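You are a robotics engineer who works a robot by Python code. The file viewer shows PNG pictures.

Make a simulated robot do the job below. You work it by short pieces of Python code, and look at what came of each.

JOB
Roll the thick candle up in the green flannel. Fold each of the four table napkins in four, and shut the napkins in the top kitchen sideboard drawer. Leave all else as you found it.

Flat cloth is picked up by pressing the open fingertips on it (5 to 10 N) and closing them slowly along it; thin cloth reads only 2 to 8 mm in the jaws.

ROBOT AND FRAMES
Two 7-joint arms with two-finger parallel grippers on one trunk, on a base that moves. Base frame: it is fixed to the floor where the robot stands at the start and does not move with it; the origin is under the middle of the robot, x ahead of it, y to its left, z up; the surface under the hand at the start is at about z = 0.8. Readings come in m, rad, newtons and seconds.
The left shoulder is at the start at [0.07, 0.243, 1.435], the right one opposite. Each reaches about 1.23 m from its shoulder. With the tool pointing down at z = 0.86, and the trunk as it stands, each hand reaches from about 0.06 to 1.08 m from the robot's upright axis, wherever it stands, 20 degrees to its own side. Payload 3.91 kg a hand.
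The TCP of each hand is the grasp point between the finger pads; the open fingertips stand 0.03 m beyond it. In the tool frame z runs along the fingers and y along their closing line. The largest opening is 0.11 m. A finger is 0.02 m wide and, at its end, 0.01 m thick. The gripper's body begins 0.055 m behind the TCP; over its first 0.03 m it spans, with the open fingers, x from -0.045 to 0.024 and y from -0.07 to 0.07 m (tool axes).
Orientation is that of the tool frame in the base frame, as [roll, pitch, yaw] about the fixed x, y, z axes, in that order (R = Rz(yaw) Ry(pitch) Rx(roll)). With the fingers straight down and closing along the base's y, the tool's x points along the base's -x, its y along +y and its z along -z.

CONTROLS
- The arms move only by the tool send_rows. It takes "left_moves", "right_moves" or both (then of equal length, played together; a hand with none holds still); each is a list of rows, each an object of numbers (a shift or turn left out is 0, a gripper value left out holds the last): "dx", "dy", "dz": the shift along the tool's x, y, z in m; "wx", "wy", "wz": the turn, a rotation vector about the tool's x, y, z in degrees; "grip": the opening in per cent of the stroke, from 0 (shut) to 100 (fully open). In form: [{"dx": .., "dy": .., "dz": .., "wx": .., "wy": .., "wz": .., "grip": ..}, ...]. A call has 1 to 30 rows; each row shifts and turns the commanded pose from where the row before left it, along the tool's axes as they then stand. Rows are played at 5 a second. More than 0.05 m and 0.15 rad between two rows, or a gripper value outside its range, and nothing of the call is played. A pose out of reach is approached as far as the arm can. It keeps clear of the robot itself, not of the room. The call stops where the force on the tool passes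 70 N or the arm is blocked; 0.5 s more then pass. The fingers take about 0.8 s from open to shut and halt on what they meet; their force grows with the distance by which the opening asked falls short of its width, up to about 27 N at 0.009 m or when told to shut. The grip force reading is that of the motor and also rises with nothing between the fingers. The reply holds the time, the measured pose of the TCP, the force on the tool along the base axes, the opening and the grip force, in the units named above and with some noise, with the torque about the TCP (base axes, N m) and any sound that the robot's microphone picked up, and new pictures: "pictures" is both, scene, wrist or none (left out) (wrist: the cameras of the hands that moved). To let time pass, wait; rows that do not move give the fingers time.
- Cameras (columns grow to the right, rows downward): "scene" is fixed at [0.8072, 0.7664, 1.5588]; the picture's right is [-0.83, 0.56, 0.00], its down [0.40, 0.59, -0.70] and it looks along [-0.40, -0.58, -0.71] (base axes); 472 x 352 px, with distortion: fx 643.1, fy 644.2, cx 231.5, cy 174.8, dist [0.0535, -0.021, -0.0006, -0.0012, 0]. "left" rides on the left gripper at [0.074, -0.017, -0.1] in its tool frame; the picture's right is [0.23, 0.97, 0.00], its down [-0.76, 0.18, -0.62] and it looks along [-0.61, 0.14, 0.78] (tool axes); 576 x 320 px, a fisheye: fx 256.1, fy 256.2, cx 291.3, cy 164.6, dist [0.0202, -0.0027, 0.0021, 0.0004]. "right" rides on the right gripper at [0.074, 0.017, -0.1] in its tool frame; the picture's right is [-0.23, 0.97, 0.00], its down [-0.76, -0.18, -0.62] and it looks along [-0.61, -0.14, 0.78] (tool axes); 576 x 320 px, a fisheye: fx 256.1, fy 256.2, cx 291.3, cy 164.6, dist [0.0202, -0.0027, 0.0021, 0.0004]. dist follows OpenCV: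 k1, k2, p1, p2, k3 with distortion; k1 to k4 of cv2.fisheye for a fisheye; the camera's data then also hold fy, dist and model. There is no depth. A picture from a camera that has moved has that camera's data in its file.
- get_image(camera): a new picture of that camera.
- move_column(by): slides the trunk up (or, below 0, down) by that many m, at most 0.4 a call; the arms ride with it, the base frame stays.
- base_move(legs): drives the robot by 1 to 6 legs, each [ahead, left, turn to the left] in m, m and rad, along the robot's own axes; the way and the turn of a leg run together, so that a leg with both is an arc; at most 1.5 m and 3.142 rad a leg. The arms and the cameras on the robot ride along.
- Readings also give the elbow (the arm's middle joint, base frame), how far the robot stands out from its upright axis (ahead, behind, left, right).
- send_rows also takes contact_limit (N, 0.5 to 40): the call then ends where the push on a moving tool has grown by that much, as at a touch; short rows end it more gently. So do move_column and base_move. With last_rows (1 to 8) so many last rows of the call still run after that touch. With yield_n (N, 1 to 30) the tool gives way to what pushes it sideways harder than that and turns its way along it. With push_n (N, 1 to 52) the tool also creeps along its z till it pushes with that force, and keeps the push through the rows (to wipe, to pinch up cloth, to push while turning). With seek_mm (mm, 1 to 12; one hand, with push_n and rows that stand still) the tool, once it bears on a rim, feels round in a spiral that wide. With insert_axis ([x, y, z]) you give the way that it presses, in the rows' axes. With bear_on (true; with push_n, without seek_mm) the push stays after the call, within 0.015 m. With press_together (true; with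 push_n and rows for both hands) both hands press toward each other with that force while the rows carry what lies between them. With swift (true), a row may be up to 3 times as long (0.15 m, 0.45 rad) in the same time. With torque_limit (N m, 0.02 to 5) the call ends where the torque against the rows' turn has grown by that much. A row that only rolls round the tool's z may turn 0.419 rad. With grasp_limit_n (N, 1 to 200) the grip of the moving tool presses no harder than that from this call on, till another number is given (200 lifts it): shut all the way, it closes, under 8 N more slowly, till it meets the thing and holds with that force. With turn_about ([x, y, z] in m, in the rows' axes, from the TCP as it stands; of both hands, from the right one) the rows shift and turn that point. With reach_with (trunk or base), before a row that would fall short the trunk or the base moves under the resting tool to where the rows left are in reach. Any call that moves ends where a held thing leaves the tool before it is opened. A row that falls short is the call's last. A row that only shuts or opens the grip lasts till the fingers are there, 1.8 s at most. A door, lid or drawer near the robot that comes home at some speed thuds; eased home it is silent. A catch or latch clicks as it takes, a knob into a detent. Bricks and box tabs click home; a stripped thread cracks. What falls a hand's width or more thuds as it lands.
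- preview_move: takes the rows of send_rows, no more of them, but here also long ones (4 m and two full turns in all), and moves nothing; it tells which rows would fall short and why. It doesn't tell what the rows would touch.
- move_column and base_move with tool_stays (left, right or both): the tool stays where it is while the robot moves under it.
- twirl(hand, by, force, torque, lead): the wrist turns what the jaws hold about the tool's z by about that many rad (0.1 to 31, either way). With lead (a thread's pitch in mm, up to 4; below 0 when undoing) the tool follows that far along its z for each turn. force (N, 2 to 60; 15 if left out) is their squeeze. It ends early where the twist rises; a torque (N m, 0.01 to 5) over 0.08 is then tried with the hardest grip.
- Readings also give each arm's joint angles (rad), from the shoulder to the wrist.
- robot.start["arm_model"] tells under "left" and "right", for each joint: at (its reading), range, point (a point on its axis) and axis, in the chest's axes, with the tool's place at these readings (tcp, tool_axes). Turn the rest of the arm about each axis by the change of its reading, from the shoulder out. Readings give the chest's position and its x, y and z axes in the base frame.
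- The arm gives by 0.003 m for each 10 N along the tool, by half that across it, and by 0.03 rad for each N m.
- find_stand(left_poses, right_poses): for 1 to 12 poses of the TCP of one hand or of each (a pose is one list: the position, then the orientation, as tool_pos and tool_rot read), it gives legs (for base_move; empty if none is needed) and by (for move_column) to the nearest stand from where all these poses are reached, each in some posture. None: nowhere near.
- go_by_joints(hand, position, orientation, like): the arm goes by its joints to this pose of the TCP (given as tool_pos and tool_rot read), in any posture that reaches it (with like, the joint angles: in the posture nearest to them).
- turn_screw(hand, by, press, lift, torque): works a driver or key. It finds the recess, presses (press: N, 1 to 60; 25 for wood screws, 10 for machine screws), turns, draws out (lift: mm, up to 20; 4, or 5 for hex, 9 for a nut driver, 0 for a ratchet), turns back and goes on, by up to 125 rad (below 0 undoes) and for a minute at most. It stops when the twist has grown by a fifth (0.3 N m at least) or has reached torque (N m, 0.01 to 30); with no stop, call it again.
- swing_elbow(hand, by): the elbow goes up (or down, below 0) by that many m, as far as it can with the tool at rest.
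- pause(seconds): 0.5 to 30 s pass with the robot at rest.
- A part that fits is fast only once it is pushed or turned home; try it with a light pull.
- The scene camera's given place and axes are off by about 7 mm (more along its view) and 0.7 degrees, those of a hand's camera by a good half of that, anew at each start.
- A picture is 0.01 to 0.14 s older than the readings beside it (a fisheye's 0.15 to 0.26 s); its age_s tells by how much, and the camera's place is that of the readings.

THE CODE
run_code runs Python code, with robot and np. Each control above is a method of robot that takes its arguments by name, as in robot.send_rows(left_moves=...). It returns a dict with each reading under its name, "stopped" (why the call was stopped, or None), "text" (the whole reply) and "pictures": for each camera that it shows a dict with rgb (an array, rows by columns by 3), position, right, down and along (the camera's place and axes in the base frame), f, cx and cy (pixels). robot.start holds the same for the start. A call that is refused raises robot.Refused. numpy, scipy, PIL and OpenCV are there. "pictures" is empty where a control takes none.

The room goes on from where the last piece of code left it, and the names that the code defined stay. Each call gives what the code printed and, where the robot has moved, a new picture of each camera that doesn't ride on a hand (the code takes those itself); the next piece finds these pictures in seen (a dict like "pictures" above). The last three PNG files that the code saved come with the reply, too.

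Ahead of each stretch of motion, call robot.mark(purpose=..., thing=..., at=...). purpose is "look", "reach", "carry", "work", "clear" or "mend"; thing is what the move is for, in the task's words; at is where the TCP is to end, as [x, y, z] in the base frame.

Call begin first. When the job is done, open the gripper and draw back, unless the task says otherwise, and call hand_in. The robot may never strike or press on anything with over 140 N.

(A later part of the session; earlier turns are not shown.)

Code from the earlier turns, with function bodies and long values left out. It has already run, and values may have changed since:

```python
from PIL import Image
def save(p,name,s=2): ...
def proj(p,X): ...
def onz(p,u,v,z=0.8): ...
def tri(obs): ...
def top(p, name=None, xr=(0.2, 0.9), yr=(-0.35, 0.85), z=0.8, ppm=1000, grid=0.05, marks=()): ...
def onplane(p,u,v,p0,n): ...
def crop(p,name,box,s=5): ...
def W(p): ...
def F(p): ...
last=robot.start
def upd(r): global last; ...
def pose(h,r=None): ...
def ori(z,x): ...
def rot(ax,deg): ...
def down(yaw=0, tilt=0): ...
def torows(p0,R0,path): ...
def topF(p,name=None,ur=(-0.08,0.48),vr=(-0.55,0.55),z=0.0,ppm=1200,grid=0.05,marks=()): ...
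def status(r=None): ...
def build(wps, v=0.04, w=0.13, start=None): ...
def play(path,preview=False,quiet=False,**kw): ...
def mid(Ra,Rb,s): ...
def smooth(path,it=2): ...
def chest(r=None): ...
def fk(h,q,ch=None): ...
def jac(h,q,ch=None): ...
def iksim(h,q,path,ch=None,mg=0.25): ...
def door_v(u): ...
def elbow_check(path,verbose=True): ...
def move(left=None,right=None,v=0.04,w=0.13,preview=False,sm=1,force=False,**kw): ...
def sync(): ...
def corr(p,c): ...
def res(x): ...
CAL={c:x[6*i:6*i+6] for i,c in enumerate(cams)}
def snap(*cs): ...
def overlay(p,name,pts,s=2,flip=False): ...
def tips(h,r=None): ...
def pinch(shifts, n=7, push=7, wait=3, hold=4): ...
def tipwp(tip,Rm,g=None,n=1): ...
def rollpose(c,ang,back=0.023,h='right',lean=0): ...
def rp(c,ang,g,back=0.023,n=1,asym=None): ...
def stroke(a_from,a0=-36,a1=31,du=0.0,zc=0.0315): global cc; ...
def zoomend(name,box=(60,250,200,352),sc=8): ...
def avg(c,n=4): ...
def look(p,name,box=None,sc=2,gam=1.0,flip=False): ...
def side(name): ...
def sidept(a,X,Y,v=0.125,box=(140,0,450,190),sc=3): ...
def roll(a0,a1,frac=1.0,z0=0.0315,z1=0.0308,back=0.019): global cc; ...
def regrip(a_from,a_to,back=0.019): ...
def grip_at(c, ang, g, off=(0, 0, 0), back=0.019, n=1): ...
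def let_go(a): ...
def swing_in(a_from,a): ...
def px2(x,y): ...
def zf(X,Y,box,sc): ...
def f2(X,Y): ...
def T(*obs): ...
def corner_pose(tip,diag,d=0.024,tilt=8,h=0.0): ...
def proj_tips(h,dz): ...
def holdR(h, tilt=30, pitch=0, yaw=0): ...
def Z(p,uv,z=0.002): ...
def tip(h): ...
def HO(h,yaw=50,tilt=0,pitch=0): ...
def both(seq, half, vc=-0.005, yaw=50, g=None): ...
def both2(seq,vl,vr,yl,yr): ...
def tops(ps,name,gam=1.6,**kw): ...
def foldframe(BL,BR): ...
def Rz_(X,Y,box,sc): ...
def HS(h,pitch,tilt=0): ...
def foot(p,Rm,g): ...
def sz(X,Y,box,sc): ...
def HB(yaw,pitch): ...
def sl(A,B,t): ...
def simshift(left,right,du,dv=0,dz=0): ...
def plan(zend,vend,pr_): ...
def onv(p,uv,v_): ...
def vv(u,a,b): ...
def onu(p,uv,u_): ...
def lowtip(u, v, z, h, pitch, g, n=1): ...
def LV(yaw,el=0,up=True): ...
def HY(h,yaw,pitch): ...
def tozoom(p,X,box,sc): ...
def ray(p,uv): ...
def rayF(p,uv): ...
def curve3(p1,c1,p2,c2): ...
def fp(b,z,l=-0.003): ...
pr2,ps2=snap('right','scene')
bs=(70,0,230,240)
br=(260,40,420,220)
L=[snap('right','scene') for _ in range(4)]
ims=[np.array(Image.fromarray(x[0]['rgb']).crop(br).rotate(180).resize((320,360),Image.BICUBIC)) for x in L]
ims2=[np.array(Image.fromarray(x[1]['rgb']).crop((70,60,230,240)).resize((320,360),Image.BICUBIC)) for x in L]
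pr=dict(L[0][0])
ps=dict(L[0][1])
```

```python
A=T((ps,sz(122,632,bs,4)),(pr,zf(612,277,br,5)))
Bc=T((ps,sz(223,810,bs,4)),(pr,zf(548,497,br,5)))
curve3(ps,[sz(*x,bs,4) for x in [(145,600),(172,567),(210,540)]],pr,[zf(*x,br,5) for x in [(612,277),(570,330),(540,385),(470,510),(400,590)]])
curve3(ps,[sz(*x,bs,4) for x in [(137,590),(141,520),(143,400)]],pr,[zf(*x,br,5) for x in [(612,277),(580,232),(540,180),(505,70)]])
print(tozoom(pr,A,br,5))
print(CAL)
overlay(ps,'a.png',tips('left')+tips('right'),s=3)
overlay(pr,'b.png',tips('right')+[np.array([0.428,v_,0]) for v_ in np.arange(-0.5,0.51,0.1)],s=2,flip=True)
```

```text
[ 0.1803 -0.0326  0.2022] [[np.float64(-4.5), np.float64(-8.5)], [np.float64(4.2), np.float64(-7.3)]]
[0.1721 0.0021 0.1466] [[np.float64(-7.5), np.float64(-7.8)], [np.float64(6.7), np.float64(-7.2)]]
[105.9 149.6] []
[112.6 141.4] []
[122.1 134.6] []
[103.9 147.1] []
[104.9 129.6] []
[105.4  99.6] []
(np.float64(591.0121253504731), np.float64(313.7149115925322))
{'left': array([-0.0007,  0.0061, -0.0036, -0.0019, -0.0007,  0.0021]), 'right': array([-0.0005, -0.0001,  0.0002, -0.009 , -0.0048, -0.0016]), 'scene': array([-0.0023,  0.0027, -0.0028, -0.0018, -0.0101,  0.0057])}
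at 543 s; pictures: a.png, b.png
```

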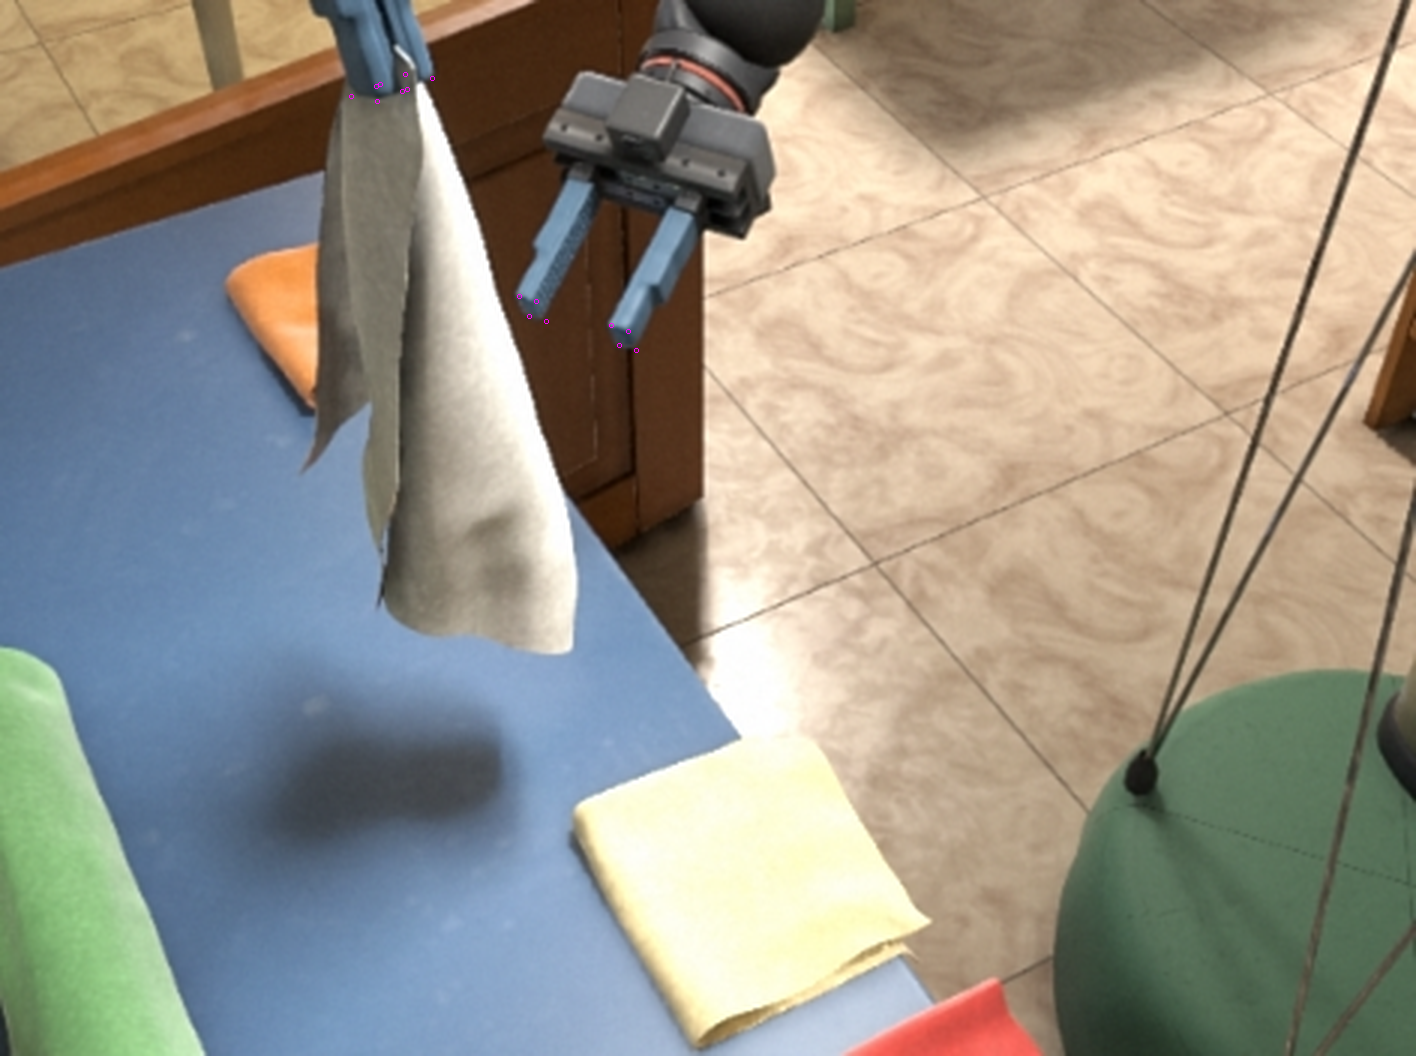

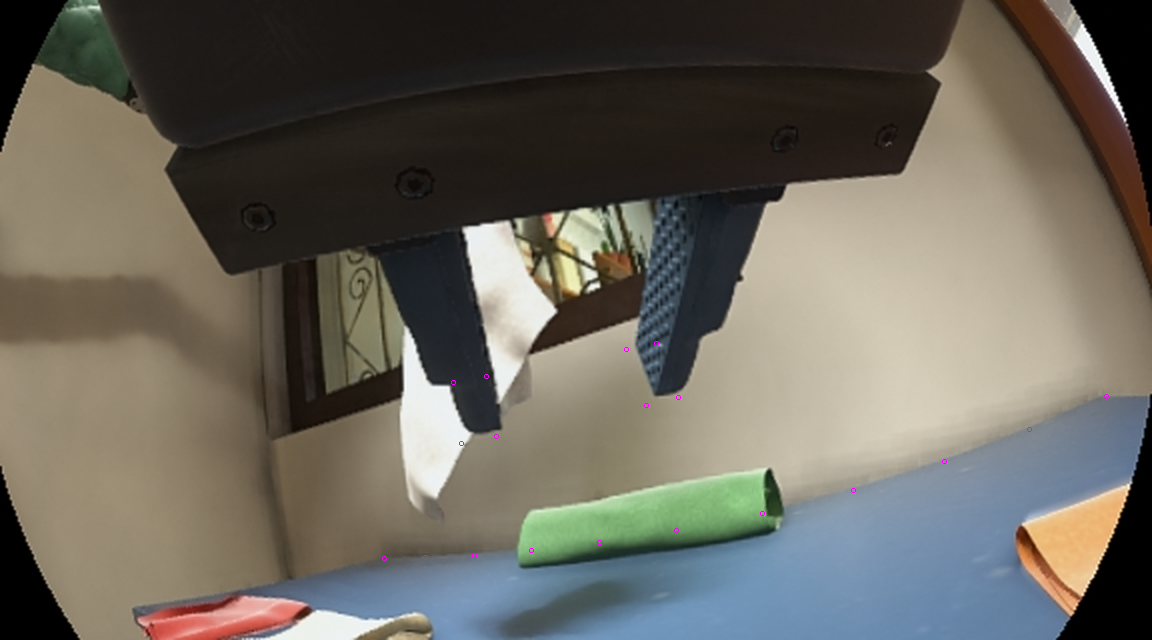

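```python
for s_ in [(122,632),(223,810),(228,735)]:
    for r_ in [(612,277),(548,497),(328,800)]:
        print(s_,r_,end=' ');T((ps,sz(*s_,bs,4)),(pr,zf(*r_,br,5)))
o,d_=rayF(pr,zf(612,277,br,5))
for s in np.arange(0.26,0.42,0.02):
    P=o+s*d_;u_,v_=proj(ps,W(P));print(P.round(3),round(np.linalg.norm(P-tip('left')),3),((u_-70+.5)*4).round(),((v_+.5)*4).round())
look(ps,'b.png',box=(90,90,180,230),sc=8,gam=0.8)
```

```text
(122, 632) (612, 277) [ 0.1803 -0.0326  0.2022] [[np.float64(-4.5), np.float64(-8.5)], [np.float64(4.2), np.float64(-7.3)]]
(122, 632) (548, 497) [ 0.1688 -0.0299  0.1644] [[np.float64(9.3), np.float64(10.9)], [np.float64(-8.3), np.float64(10.8)]]
(122, 632) (328, 800) [ 0.1275 -0.0301  0.1187] [[np.float64(42.3), np.float64(23.9)], [np.float64(-42.4), np.float64(36.0)]]
(223, 810) (612, 277) [ 0.1785 -0.0056  0.1838] [[np.float64(-18.5), np.float64(-30.0)], [np.float64(17.7), np.float64(-24.8)]]
(223, 810) (548, 497) [0.1721 0.0021 0.1466] [[np.float64(-7.5), np.float64(-7.8)], [np.float64(6.7), np.float64(-7.2)]]
(223, 810) (328, 800) [0.1376 0.0136 0.0993] [[np.float64(24.3), np.float64(12.2)], [np.float64(-22.6), np.float64(16.2)]]
(228, 735) (612, 277) [ 0.1639 -0.0222  0.1837] [[np.float64(-13.6), np.float64(-23.2)], [np.float64(13.9), np.float64(-20.9)]]
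(228, 735) (548, 497) [ 0.1565 -0.016   0.1484] [[np.float64(-2.8), np.float64(-3.1)], [np.float64(2.7), np.float64(-3.1)]]
(228, 735) (328, 800) [ 0.1215 -0.0084  0.1038] [[np.float64(27.1), np.float64(14.0)], [np.float64(-27.7), np.float64(20.4)]]
[ 0.092 -0.087  0.181] 0.239 301.0 465.0
[ 0.109 -0.078  0.186] 0.228 263.0 482.0
[ 0.126 -0.069  0.192] 0.218 224.0 500.0
[ 0.144 -0.061  0.198] 0.21 183.0 519.0
[ 0.161 -0.052  0.204] 0.203 141.0 539.0
[ 0.178 -0.043  0.209] 0.199 97.0 559.0
[ 0.195 -0.034  0.215] 0.196 52.0 580.0
[ 0.212 -0.026  0.221] 0.195 5.0 602.0
at 543 s; pictures: b.png
```

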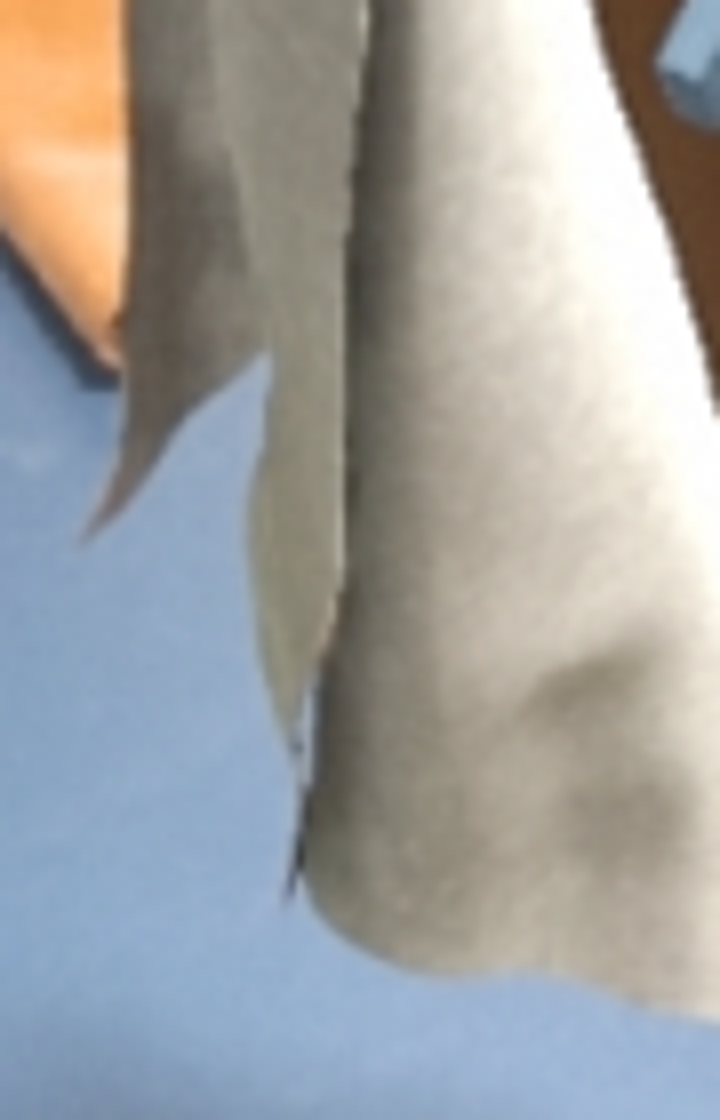

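```python
L=[]
for i in range(6):
    upd(robot.pause(seconds=0.5+0.07*i));L.append(snap('right','scene'));print(last['t'],L[-1][0].get('age_s'),L[-1][1].get('age_s'))
ims=[np.array(Image.fromarray(x[0]['rgb']).crop((280,50,390,200)).rotate(180).resize((220,300),Image.BICUBIC)) for x in L]
ims2=[np.array(Image.fromarray(x[1]['rgb']).crop((90,80,200,230)).resize((220,300),Image.BICUBIC)) for x in L]
Image.fromarray(np.vstack([np.hstack(ims),np.hstack(ims2)])).save('c.png')
```

```text
543.4 0.185 0.058
544.0 0.16 0.099
545.0 0.172 0.088
546.5 0.185 0.067
548.2 0.184 0.08
549.6 0.176 0.048
at 550 s; pictures: scene, c.png
```

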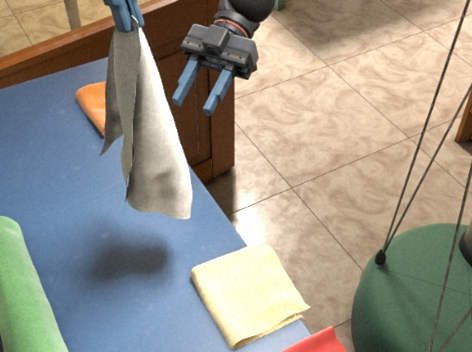

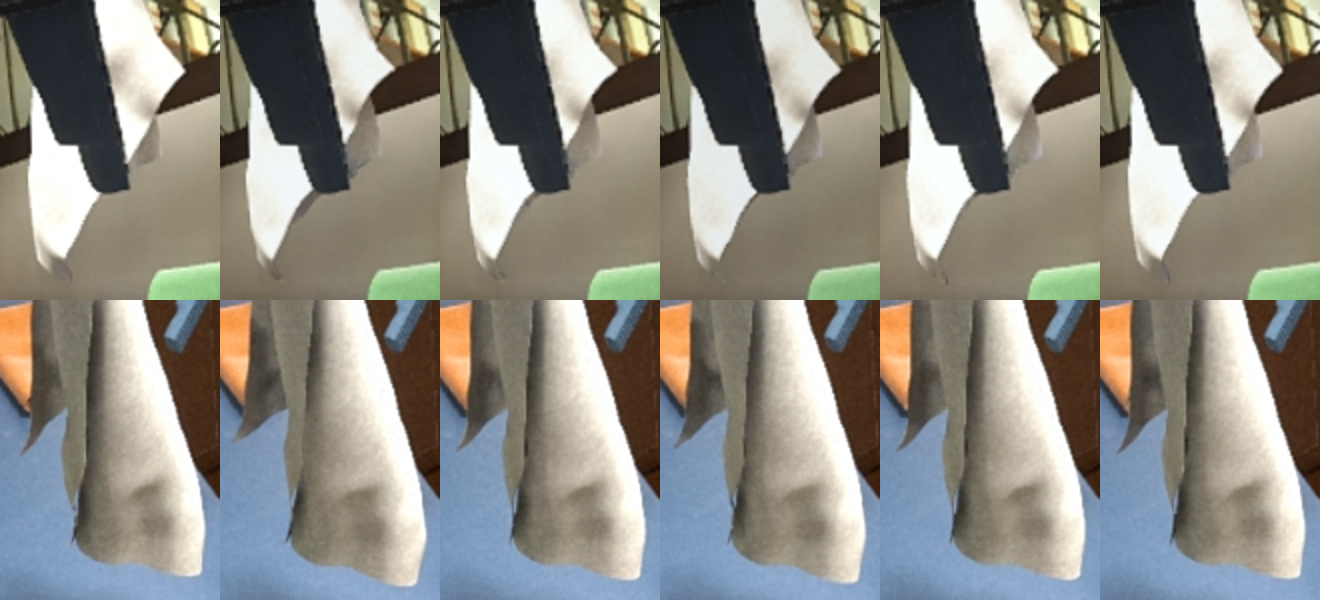

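```python
wl=[tipwp((0.14,0.02,0.39),down(-120,-20),0,5),tipwp((0.15,0.02,0.39),down(-165,-16),0,7)]
wr=[tipwp((0.02,-0.13,0.18),down(52,75),0.04,5),tipwp((0.05,-0.125,0.215),down(68,80),0.036,7)]
move(left=wl,right=wr,preview=True)
```

```text
left elbow clearance 0.38 at [-0.05  0.47  0.7 ] end [-0.05  0.47  0.7 ] minz 0.69 q_end [ 1.7   0.41 -1.8   1.78  1.37 -1.39 -1.48] least margin j6 0.27
   right elbow clearance 0.12 at [-0.35 -0.66  0.46] end [-0.34 -0.66  0.47] minz 0.30 q_end [ 0.93  1.11 -1.55  1.9   0.17  0.36  0.84] least margin j4 0.42
13 rows: every row is in reach
at 550 s; pictures: scene
```

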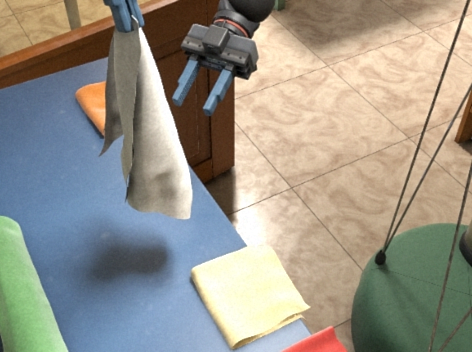

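```python
wl=[tipwp((0.14,0.03,0.39),down(-125,-20),0,6),tipwp((0.15,0.04,0.39),down(-175,-16),0,8)]
wr=[tipwp((0.01,-0.115,0.18),down(48,75),0.04,6),tipwp((0.03,-0.09,0.215),down(60,80),0.036,8)]
move(left=wl,right=wr,preview=True)
robot.mark(purpose='reach',thing='second corner of the white napkin',at=list(W(wr[-1][0])))
move(left=wl,right=wr)
upd(robot.pause(seconds=2))
pr,ps=snap('right','scene')
look(pr,'a.png',sc=2,gam=1.3,flip=True);look(ps,'b.png',box=(50,0,300,270),sc=4)
```

```text
left elbow clearance 0.35 at [-0.06  0.5   0.7 ] end [-0.06  0.5   0.7 ] minz 0.69 q_end [ 1.71  0.46 -1.8   1.81  1.37 -1.34 -1.66] least margin j6 0.26
   right elbow clearance 0.13 at [-0.38 -0.65  0.41] end [-0.38 -0.65  0.41] minz 0.29 q_end [ 0.66  1.08 -1.27  2.01  0.25  0.13  0.7 ] least margin j4 0.41
15 rows: every row is in reach
   ["left joints allow a turn about the tool's z of: [1.222, -4.887]", "right joints allow a turn about the tool's z of: [3.142, -5.061]", 'stops so far: 1']
t 552.9 stopped None
left p [0.1418 0.0384 0.4186] z [ 0.27  0.02 -0.96] x [0.96 0.08 0.28] gap 0.0018 gf 27.2 F [ 0.1  0.5 -0.2] elb [-0.06  0.51  0.7 ] q [ 1.71  0.46 -1.79  1.83  1.36 -1.35 -1.65]
right p [ 0.0144 -0.1157  0.2202] z [ 0.49  0.85 -0.18] x [-0.09 -0.16 -0.98] gap 0.0374 gf 0.1 F [-1.5  0.5 -1.2] elb [-0.39 -0.65  0.42] q [ 0.63  1.09 -1.25  2.03  0.22  0.13  0.71]
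at 556 s; pictures: scene, a.png, b.png
```

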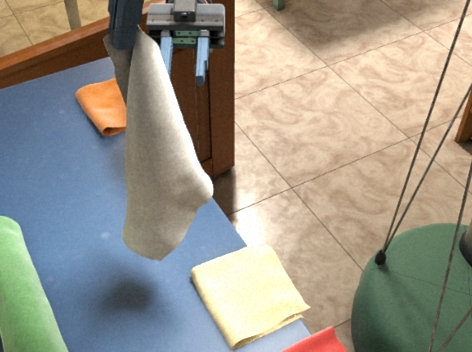

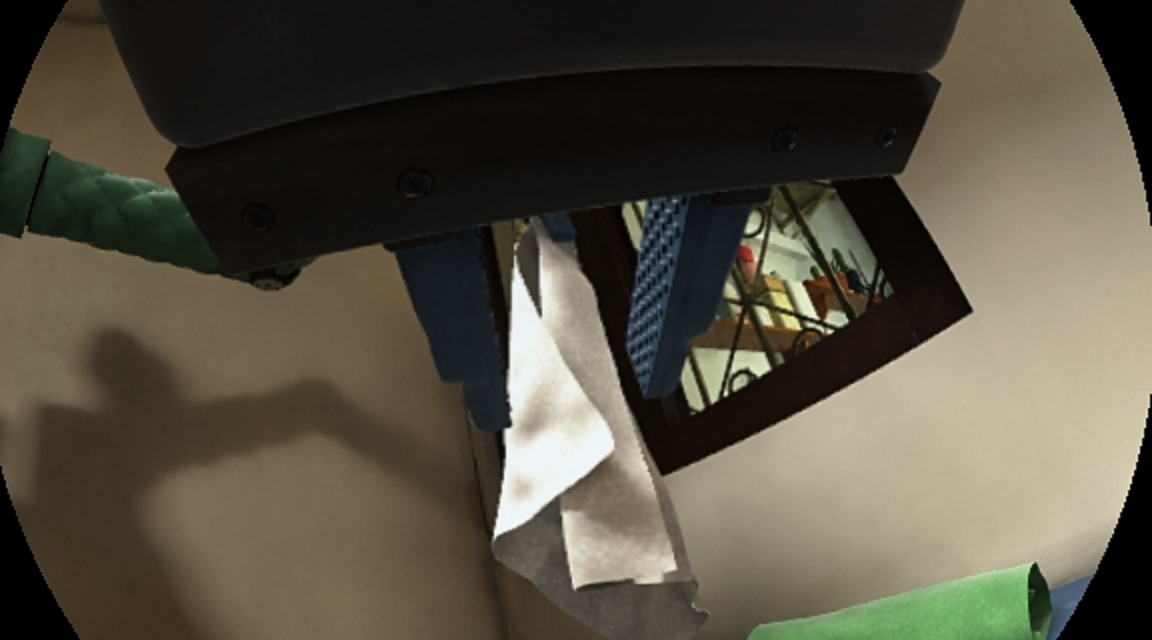

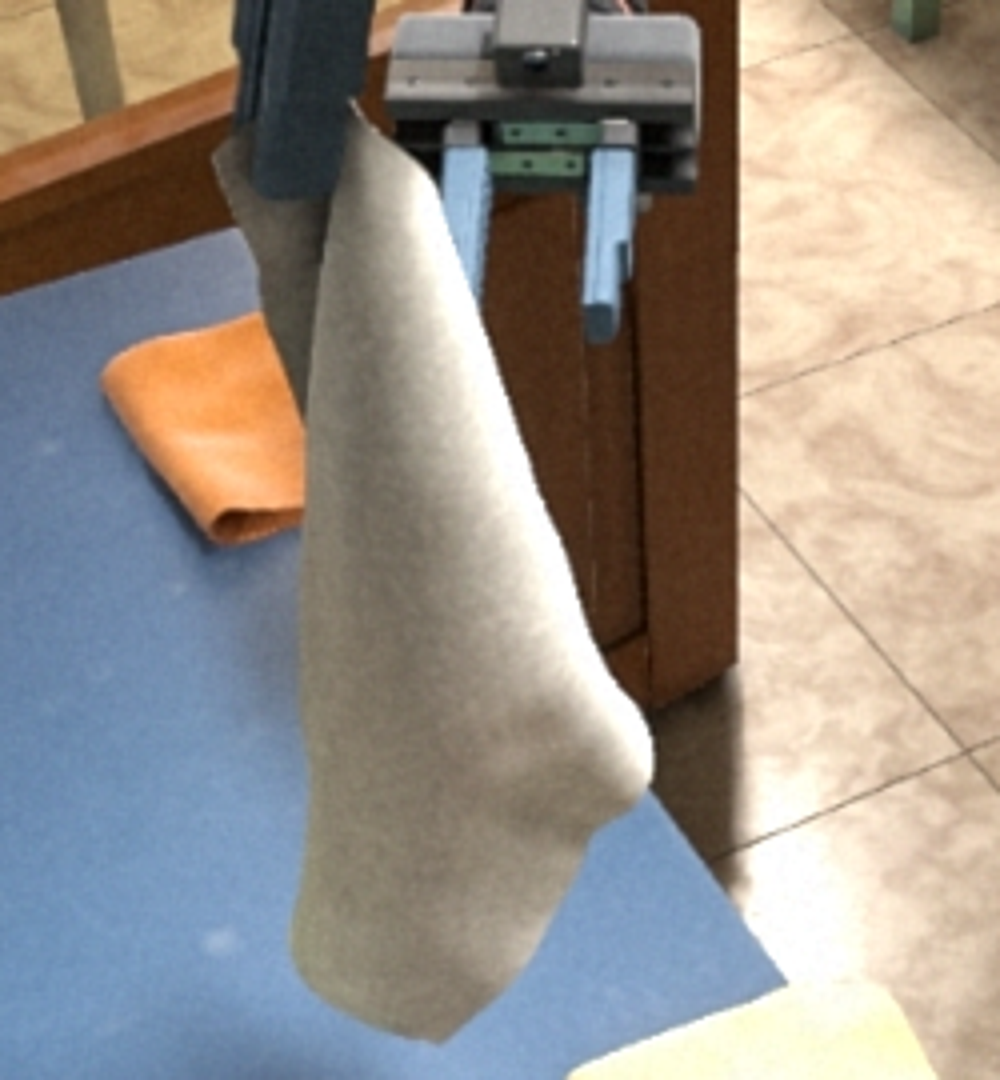

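```python
pr,pl=snap('right','left')
br=(210,0,350,220)
look(pr,'a.png',box=br,sc=5,gam=1.5,flip=True);look(pl,'b.png',box=(200,20,400,220),sc=5,gam=2.0,flip=True)
print(F(pr['position']),F(pl['position']))
```

```text
[-0.0538 -0.2042  0.1664] [0.1795 0.057  0.5395]
at 556 s; pictures: a.png, b.png
```

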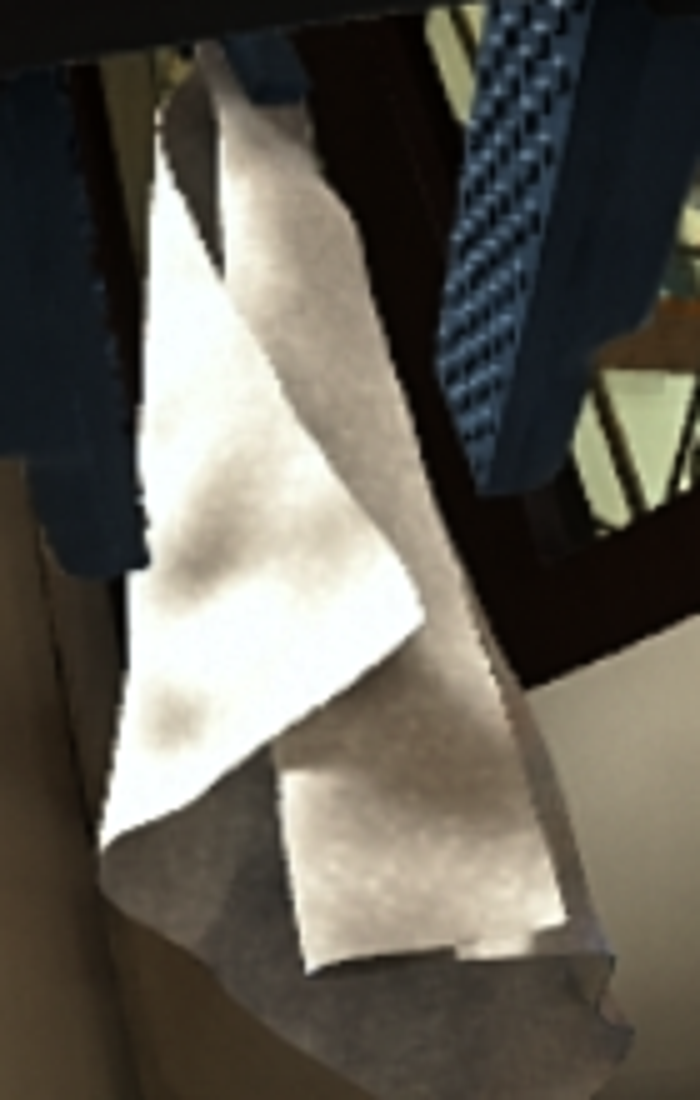

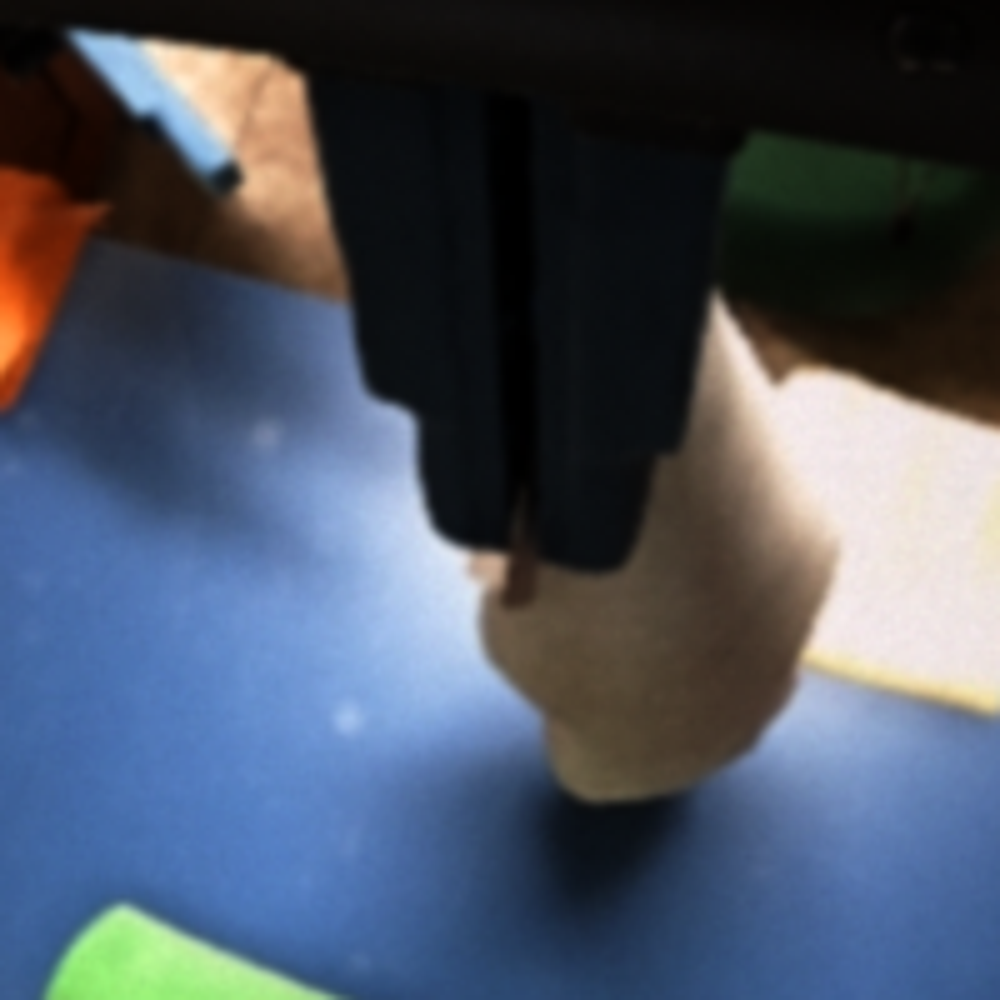

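```python
o,d_=rayF(pr,zf(425,618,br,5))
for s in (0.22,0.24,0.26,0.28): print((o+s*d_).round(3))
prA=pr;brA=br;tA=tip('left')
wl=[tipwp((0.15,0.025,0.39),down(-226,-14),0,9)]
move(left=wl,preview=True)
robot.mark(purpose='work',thing='white napkin',at=list(W(wl[-1][0])))
move(left=wl)
upd(robot.pause(seconds=1.5))
pr,ps,pl=snap('right','scene','left')
br=(220,0,360,220)
look(pr,'a.png',box=br,sc=5,gam=1.5,flip=True);look(ps,'b.png',box=(50,0,300,270),sc=4);look(pl,'c.png',box=(200,20,400,220),sc=4,gam=1.5,flip=True)
```

```text
[ 0.089 -0.042  0.21 ]
[ 0.102 -0.028  0.214]
[ 0.115 -0.013  0.218]
[0.128 0.002 0.222]
   left elbow clearance 0.33 at [-0.07  0.52  0.68] end [-0.07  0.52  0.68] minz 0.68 q_end [ 1.67  0.5  -1.76  1.78  1.51 -1.2  -2.65] least margin j7 0.36
9 rows: every row is in reach
   ["left joints allow a turn about the tool's z of: [0.349, -5.585]", 'stops so far: 1']
t 558.1 stopped None
left p [0.145  0.031  0.4193] z [ 0.17 -0.18 -0.97] x [ 0.68 -0.69  0.25] gap 0.0018 gf 27.1 F [-0.1  0.3  0. ] elb [-0.07  0.53  0.68] q [ 1.69  0.5  -1.76  1.8   1.51 -1.2  -2.62]
right p [ 0.0149 -0.1161  0.2207] z [ 0.49  0.85 -0.18] x [-0.09 -0.16 -0.98] gap 0.0374 gf 0.1 F [-1.6  0.5 -1. ] elb [-0.39 -0.65  0.42] q [ 0.64  1.09 -1.25  2.04  0.22  0.13  0.71]
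at 561 s; pictures: scene, a.png, b.png, c.png
```

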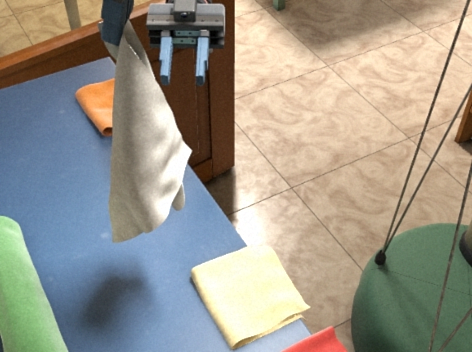

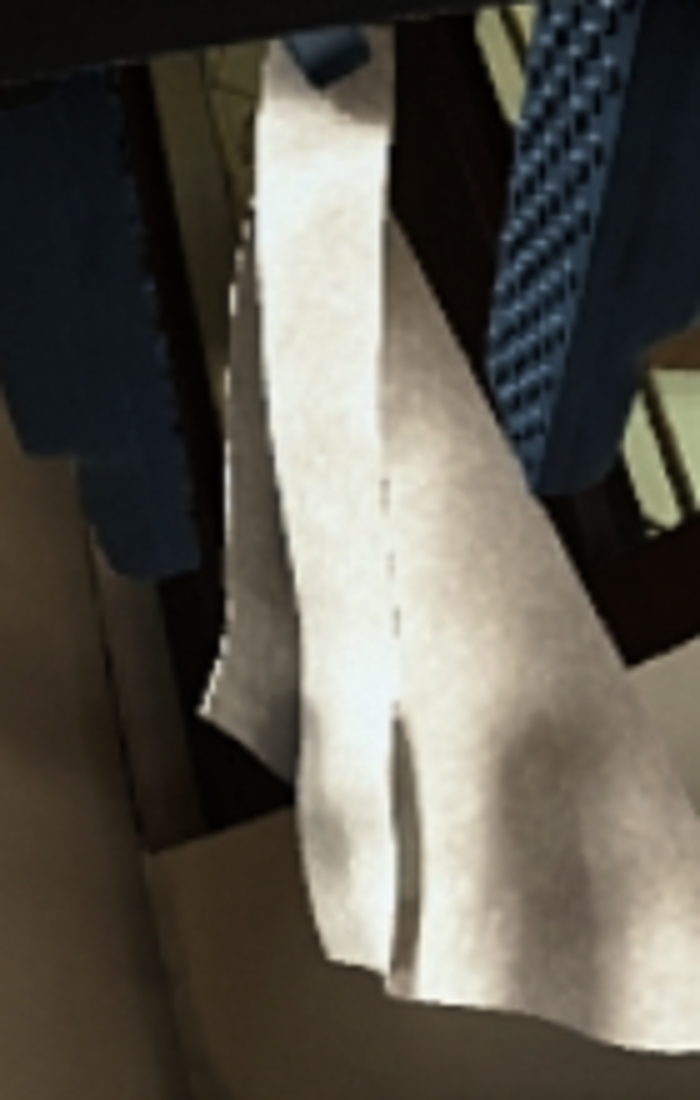

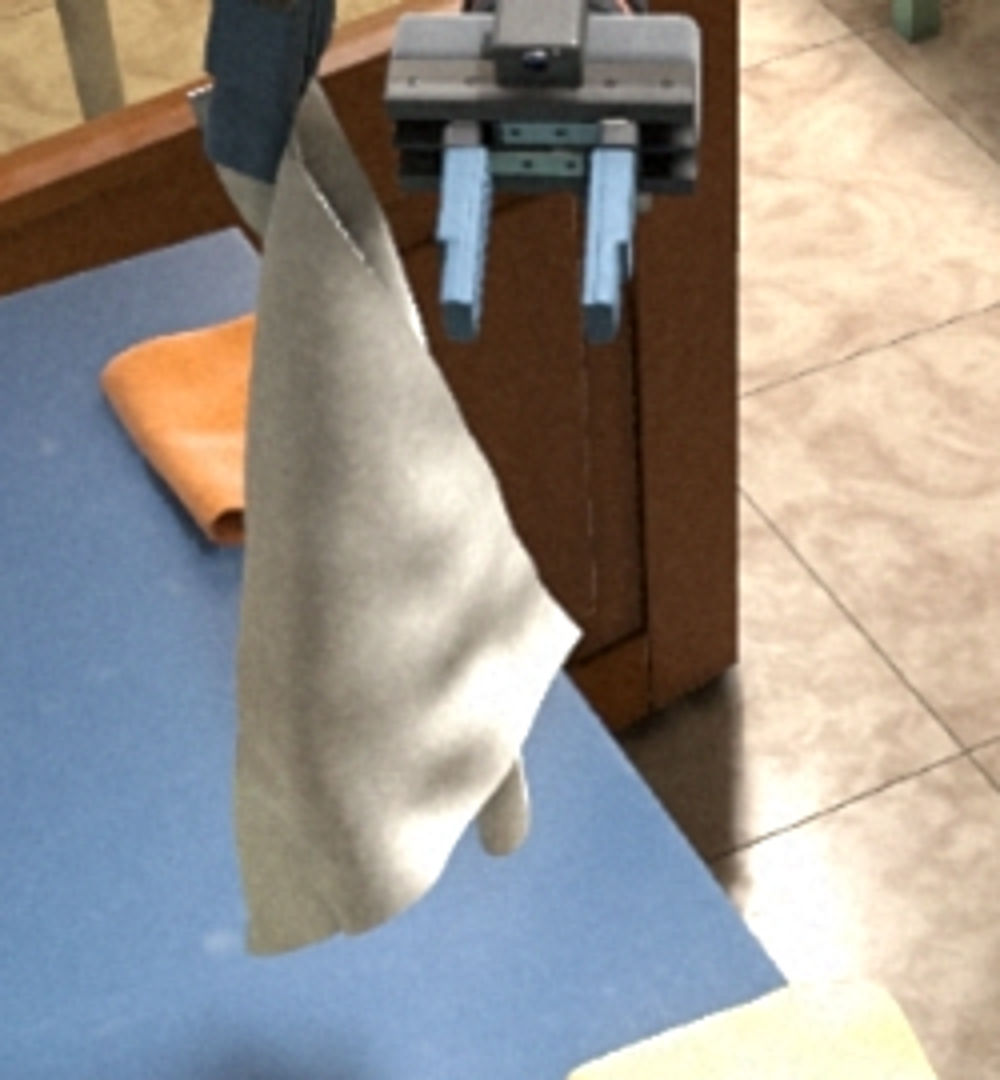

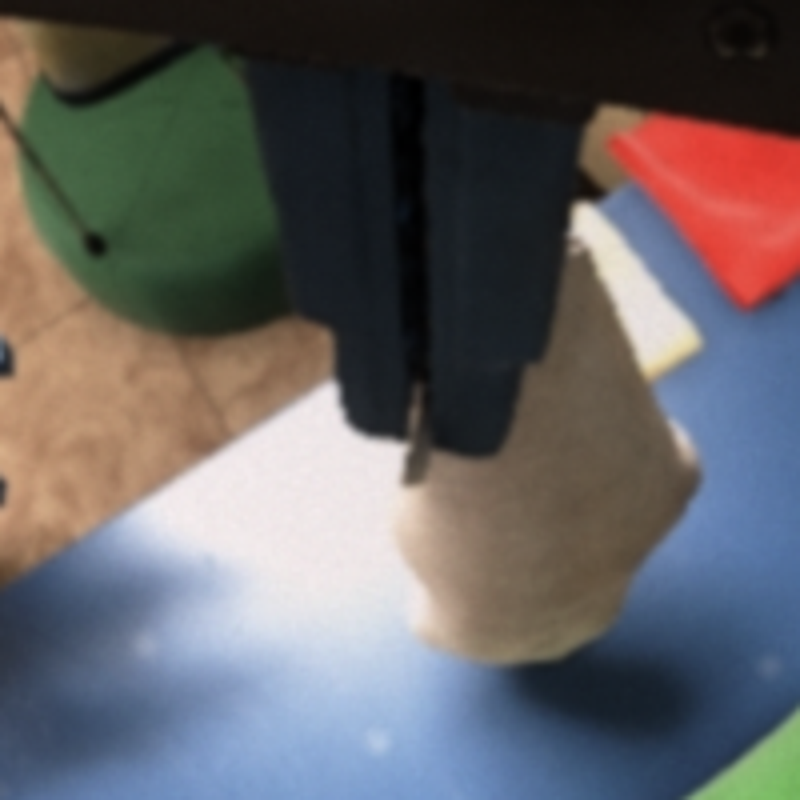

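```python
upd(robot.pause(seconds=3))
L=[]
for i in range(4):
    upd(robot.pause(seconds=0.5+0.1*i));L.append(snap('right','scene'))
ims=[np.array(Image.fromarray(x[0]['rgb']).crop((200,0,360,220)).rotate(180).resize((320,440),Image.BICUBIC)) for x in L]
ims2=[np.array(Image.fromarray(x[1]['rgb']).crop((80,50,240,270)).resize((320,440),Image.BICUBIC)) for x in L]
Image.fromarray(np.vstack([np.hstack(ims),np.hstack(ims2)])).save('c.png')
```

```text
at 568 s; pictures: scene, c.png
```

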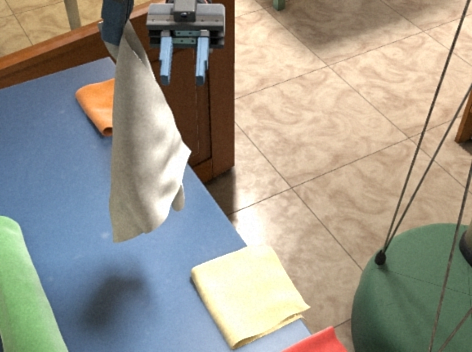

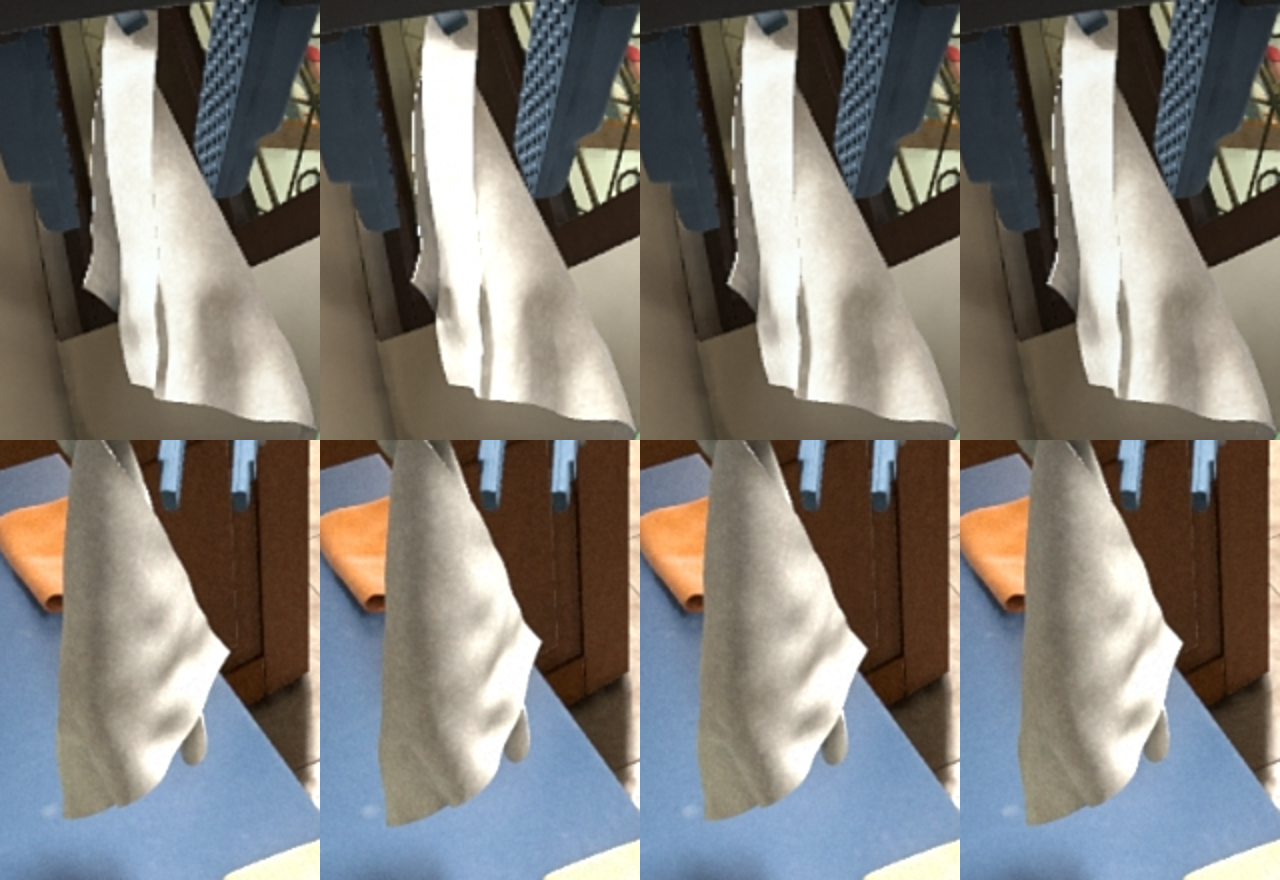

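```python
pr=dict(L[0][0]);pr['rgb']=np.mean([x[0]['rgb'] for x in L],0).astype(np.uint8)
ps=dict(L[0][1]);ps['rgb']=np.mean([x[1]['rgb'] for x in L],0).astype(np.uint8)
A=T((ps,(191.8,152.6)),(pr,(315.6,77.8)))
bs=(50,0,300,270)
curve3(ps,[sz(*x,bs,4) for x in [(545,585),(510,530),(470,440)]],pr,[zf(*x,br,5) for x in [(215,705),(228,640),(230,560),(232,400),(238,250)]])
curve3(ps,[sz(*x,bs,4) for x in [(555,675),(522,745),(480,810)]],pr,[zf(*x,br,5) for x in [(215,705),(255,750),(297,790),(340,830)]])
print(tip('right'))
```

```text
[0.0845 0.0457 0.217 ] [[np.float64(-1.4), np.float64(-0.2)], [np.float64(1.5), np.float64(-0.5)]]
[185.9 145.9] []
[177.1 132.1] []
[167.1 109.6] []
[188.4 168.4] []
[180.1 185.9] []
[169.6 202.1] []
[ 0.0295 -0.0907  0.2153]
at 568 s; pictures: none, as the robot has not moved
```

```python
T((ps,sz(500,853,bs,4)),(pr,zf(328,958,br,5)))
T((ps,sz(530,820,bs,4)),(pr,zf(300,850,br,5)))
look(pr,'a.png',box=(260,20,340,180),sc=7,gam=2.0,flip=True)
look(ps,'b.png',box=(110,60,220,250),sc=6,gam=1.5)
for X in [(300,700),(285,560),(270,400),(228,640),(230,560),(232,400),(297,790)]:
    o,d_=rayF(pr,zf(*X,br,5));print(X,[ (o+s*d_).round(3).tolist() for s in (0.27,0.29,0.31,0.33)])
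for X in [(545,585),(510,530),(470,440),(555,675),(522,745),(480,810)]:
    print('s',X,[onv(ps,sz(*X,bs,4),v_).round(3).tolist() for v_ in (0.045,0.06,0.075)])
```

```text
[0.1225 0.0774 0.1571] [[np.float64(2.2), np.float64(0.3)], [np.float64(-2.0), np.float64(0.8)]]
[0.1222 0.0894 0.1852] [[np.float64(-2.6), np.float64(-0.4)], [np.float64(2.2), np.float64(-0.9)]]
(300, 700) [[0.091, 0.019, 0.212], [0.102, 0.036, 0.215], [0.112, 0.052, 0.219], [0.123, 0.069, 0.222]]
(285, 560) [[0.09, 0.012, 0.241], [0.101, 0.028, 0.246], [0.111, 0.044, 0.252], [0.122, 0.06, 0.257]]
(270, 400) [[0.087, 0.0, 0.272], [0.098, 0.015, 0.28], [0.108, 0.031, 0.288], [0.119, 0.046, 0.296]]
(228, 640) [[0.079, 0.023, 0.227], [0.089, 0.04, 0.231], [0.099, 0.057, 0.236], [0.109, 0.073, 0.24]]
(230, 560) [[0.08, 0.017, 0.243], [0.09, 0.034, 0.248], [0.1, 0.05, 0.254], [0.11, 0.067, 0.26]]
(232, 400) [[0.08, 0.004, 0.274], [0.09, 0.02, 0.282], [0.1, 0.035, 0.29], [0.11, 0.05, 0.297]]
(297, 790) [[0.088, 0.024, 0.194], [0.099, 0.041, 0.196], [0.109, 0.058, 0.198], [0.12, 0.075, 0.2]]
s (545, 585) [[0.089, 0.045, 0.23], [0.096, 0.06, 0.244], [0.102, 0.075, 0.259]]
s (510, 530) [[0.099, 0.045, 0.256], [0.105, 0.06, 0.27], [0.111, 0.075, 0.284]]
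s (470, 440) [[0.108, 0.045, 0.294], [0.114, 0.06, 0.307], [0.12, 0.075, 0.32]]
s (555, 675) [[0.089, 0.045, 0.191], [0.095, 0.06, 0.207], [0.101, 0.075, 0.223]]
s (522, 745) [[0.102, 0.045, 0.166], [0.108, 0.06, 0.183], [0.114, 0.075, 0.199]]
s (480, 810) [[0.118, 0.045, 0.144], [0.124, 0.06, 0.161], [0.129, 0.075, 0.179]]
at 568 s; pictures: a.png, b.png
```

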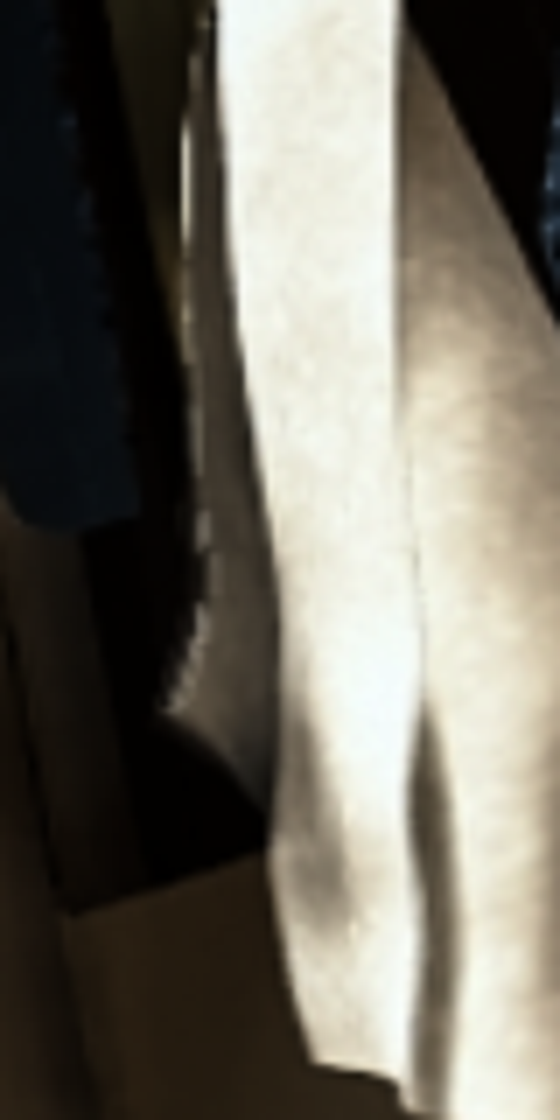

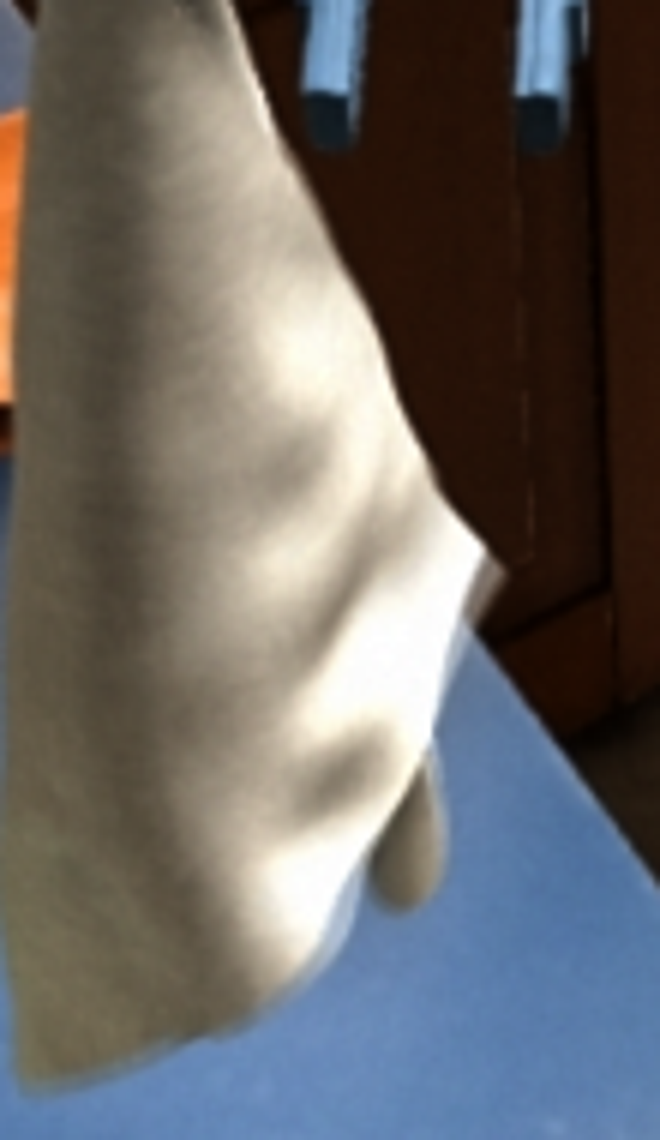

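```python
Rr=down(42,76);dr=Rr[:,2];lat=np.array([-np.sin(np.radians(42)),np.cos(np.radians(42)),0])
E=np.array([0.094,0.051,0.238])
t1=E-0.022*dr+0.005*lat
wr=[tipwp(E-0.08*dr-0.03*lat,down(48,77),0.034,3),tipwp(t1,Rr,0.03,4)]
move(right=wr,preview=True)
robot.mark(purpose='reach',thing='second corner of the white napkin',at=list(W(E)))
move(right=wr)
pr2,ps2=snap('right','scene')
look(pr2,'a.png',box=(200,0,400,220),sc=5,gam=1.3,flip=True);look(ps2,'b.png',box=(110,40,270,250),sc=5)
```

```text
right elbow clearance 0.15 at [-0.38 -0.64  0.39] end [-0.36 -0.52  0.26] minz 0.26 q_end [ 0.45  0.72 -0.96  2.09  0.09 -0.49  0.71] least margin j4 0.40
7 rows: every row is in reach
   ["right joints allow a turn about the tool's z of: [3.316, -5.411]", 'stops so far: 1']
t 570.6 stopped None
left p [0.1451 0.0301 0.4195] z [ 0.17 -0.18 -0.97] x [ 0.67 -0.7   0.24] gap 0.0018 gf 27.1 F [ 0.1  0.3 -0.1] elb [-0.07  0.53  0.68] q [ 1.68  0.5  -1.76  1.8   1.51 -1.2  -2.62]
right p [0.0533 0.0202 0.2516] z [ 0.72  0.65 -0.24] x [-0.18 -0.16 -0.97] gap 0.0293 gf 0.0 F [-1.3  0.6 -1.1] elb [-0.36 -0.52  0.26] q [ 0.43  0.73 -0.94  2.11  0.06 -0.48  0.72]
at 571 s; pictures: scene, a.png, b.png
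```

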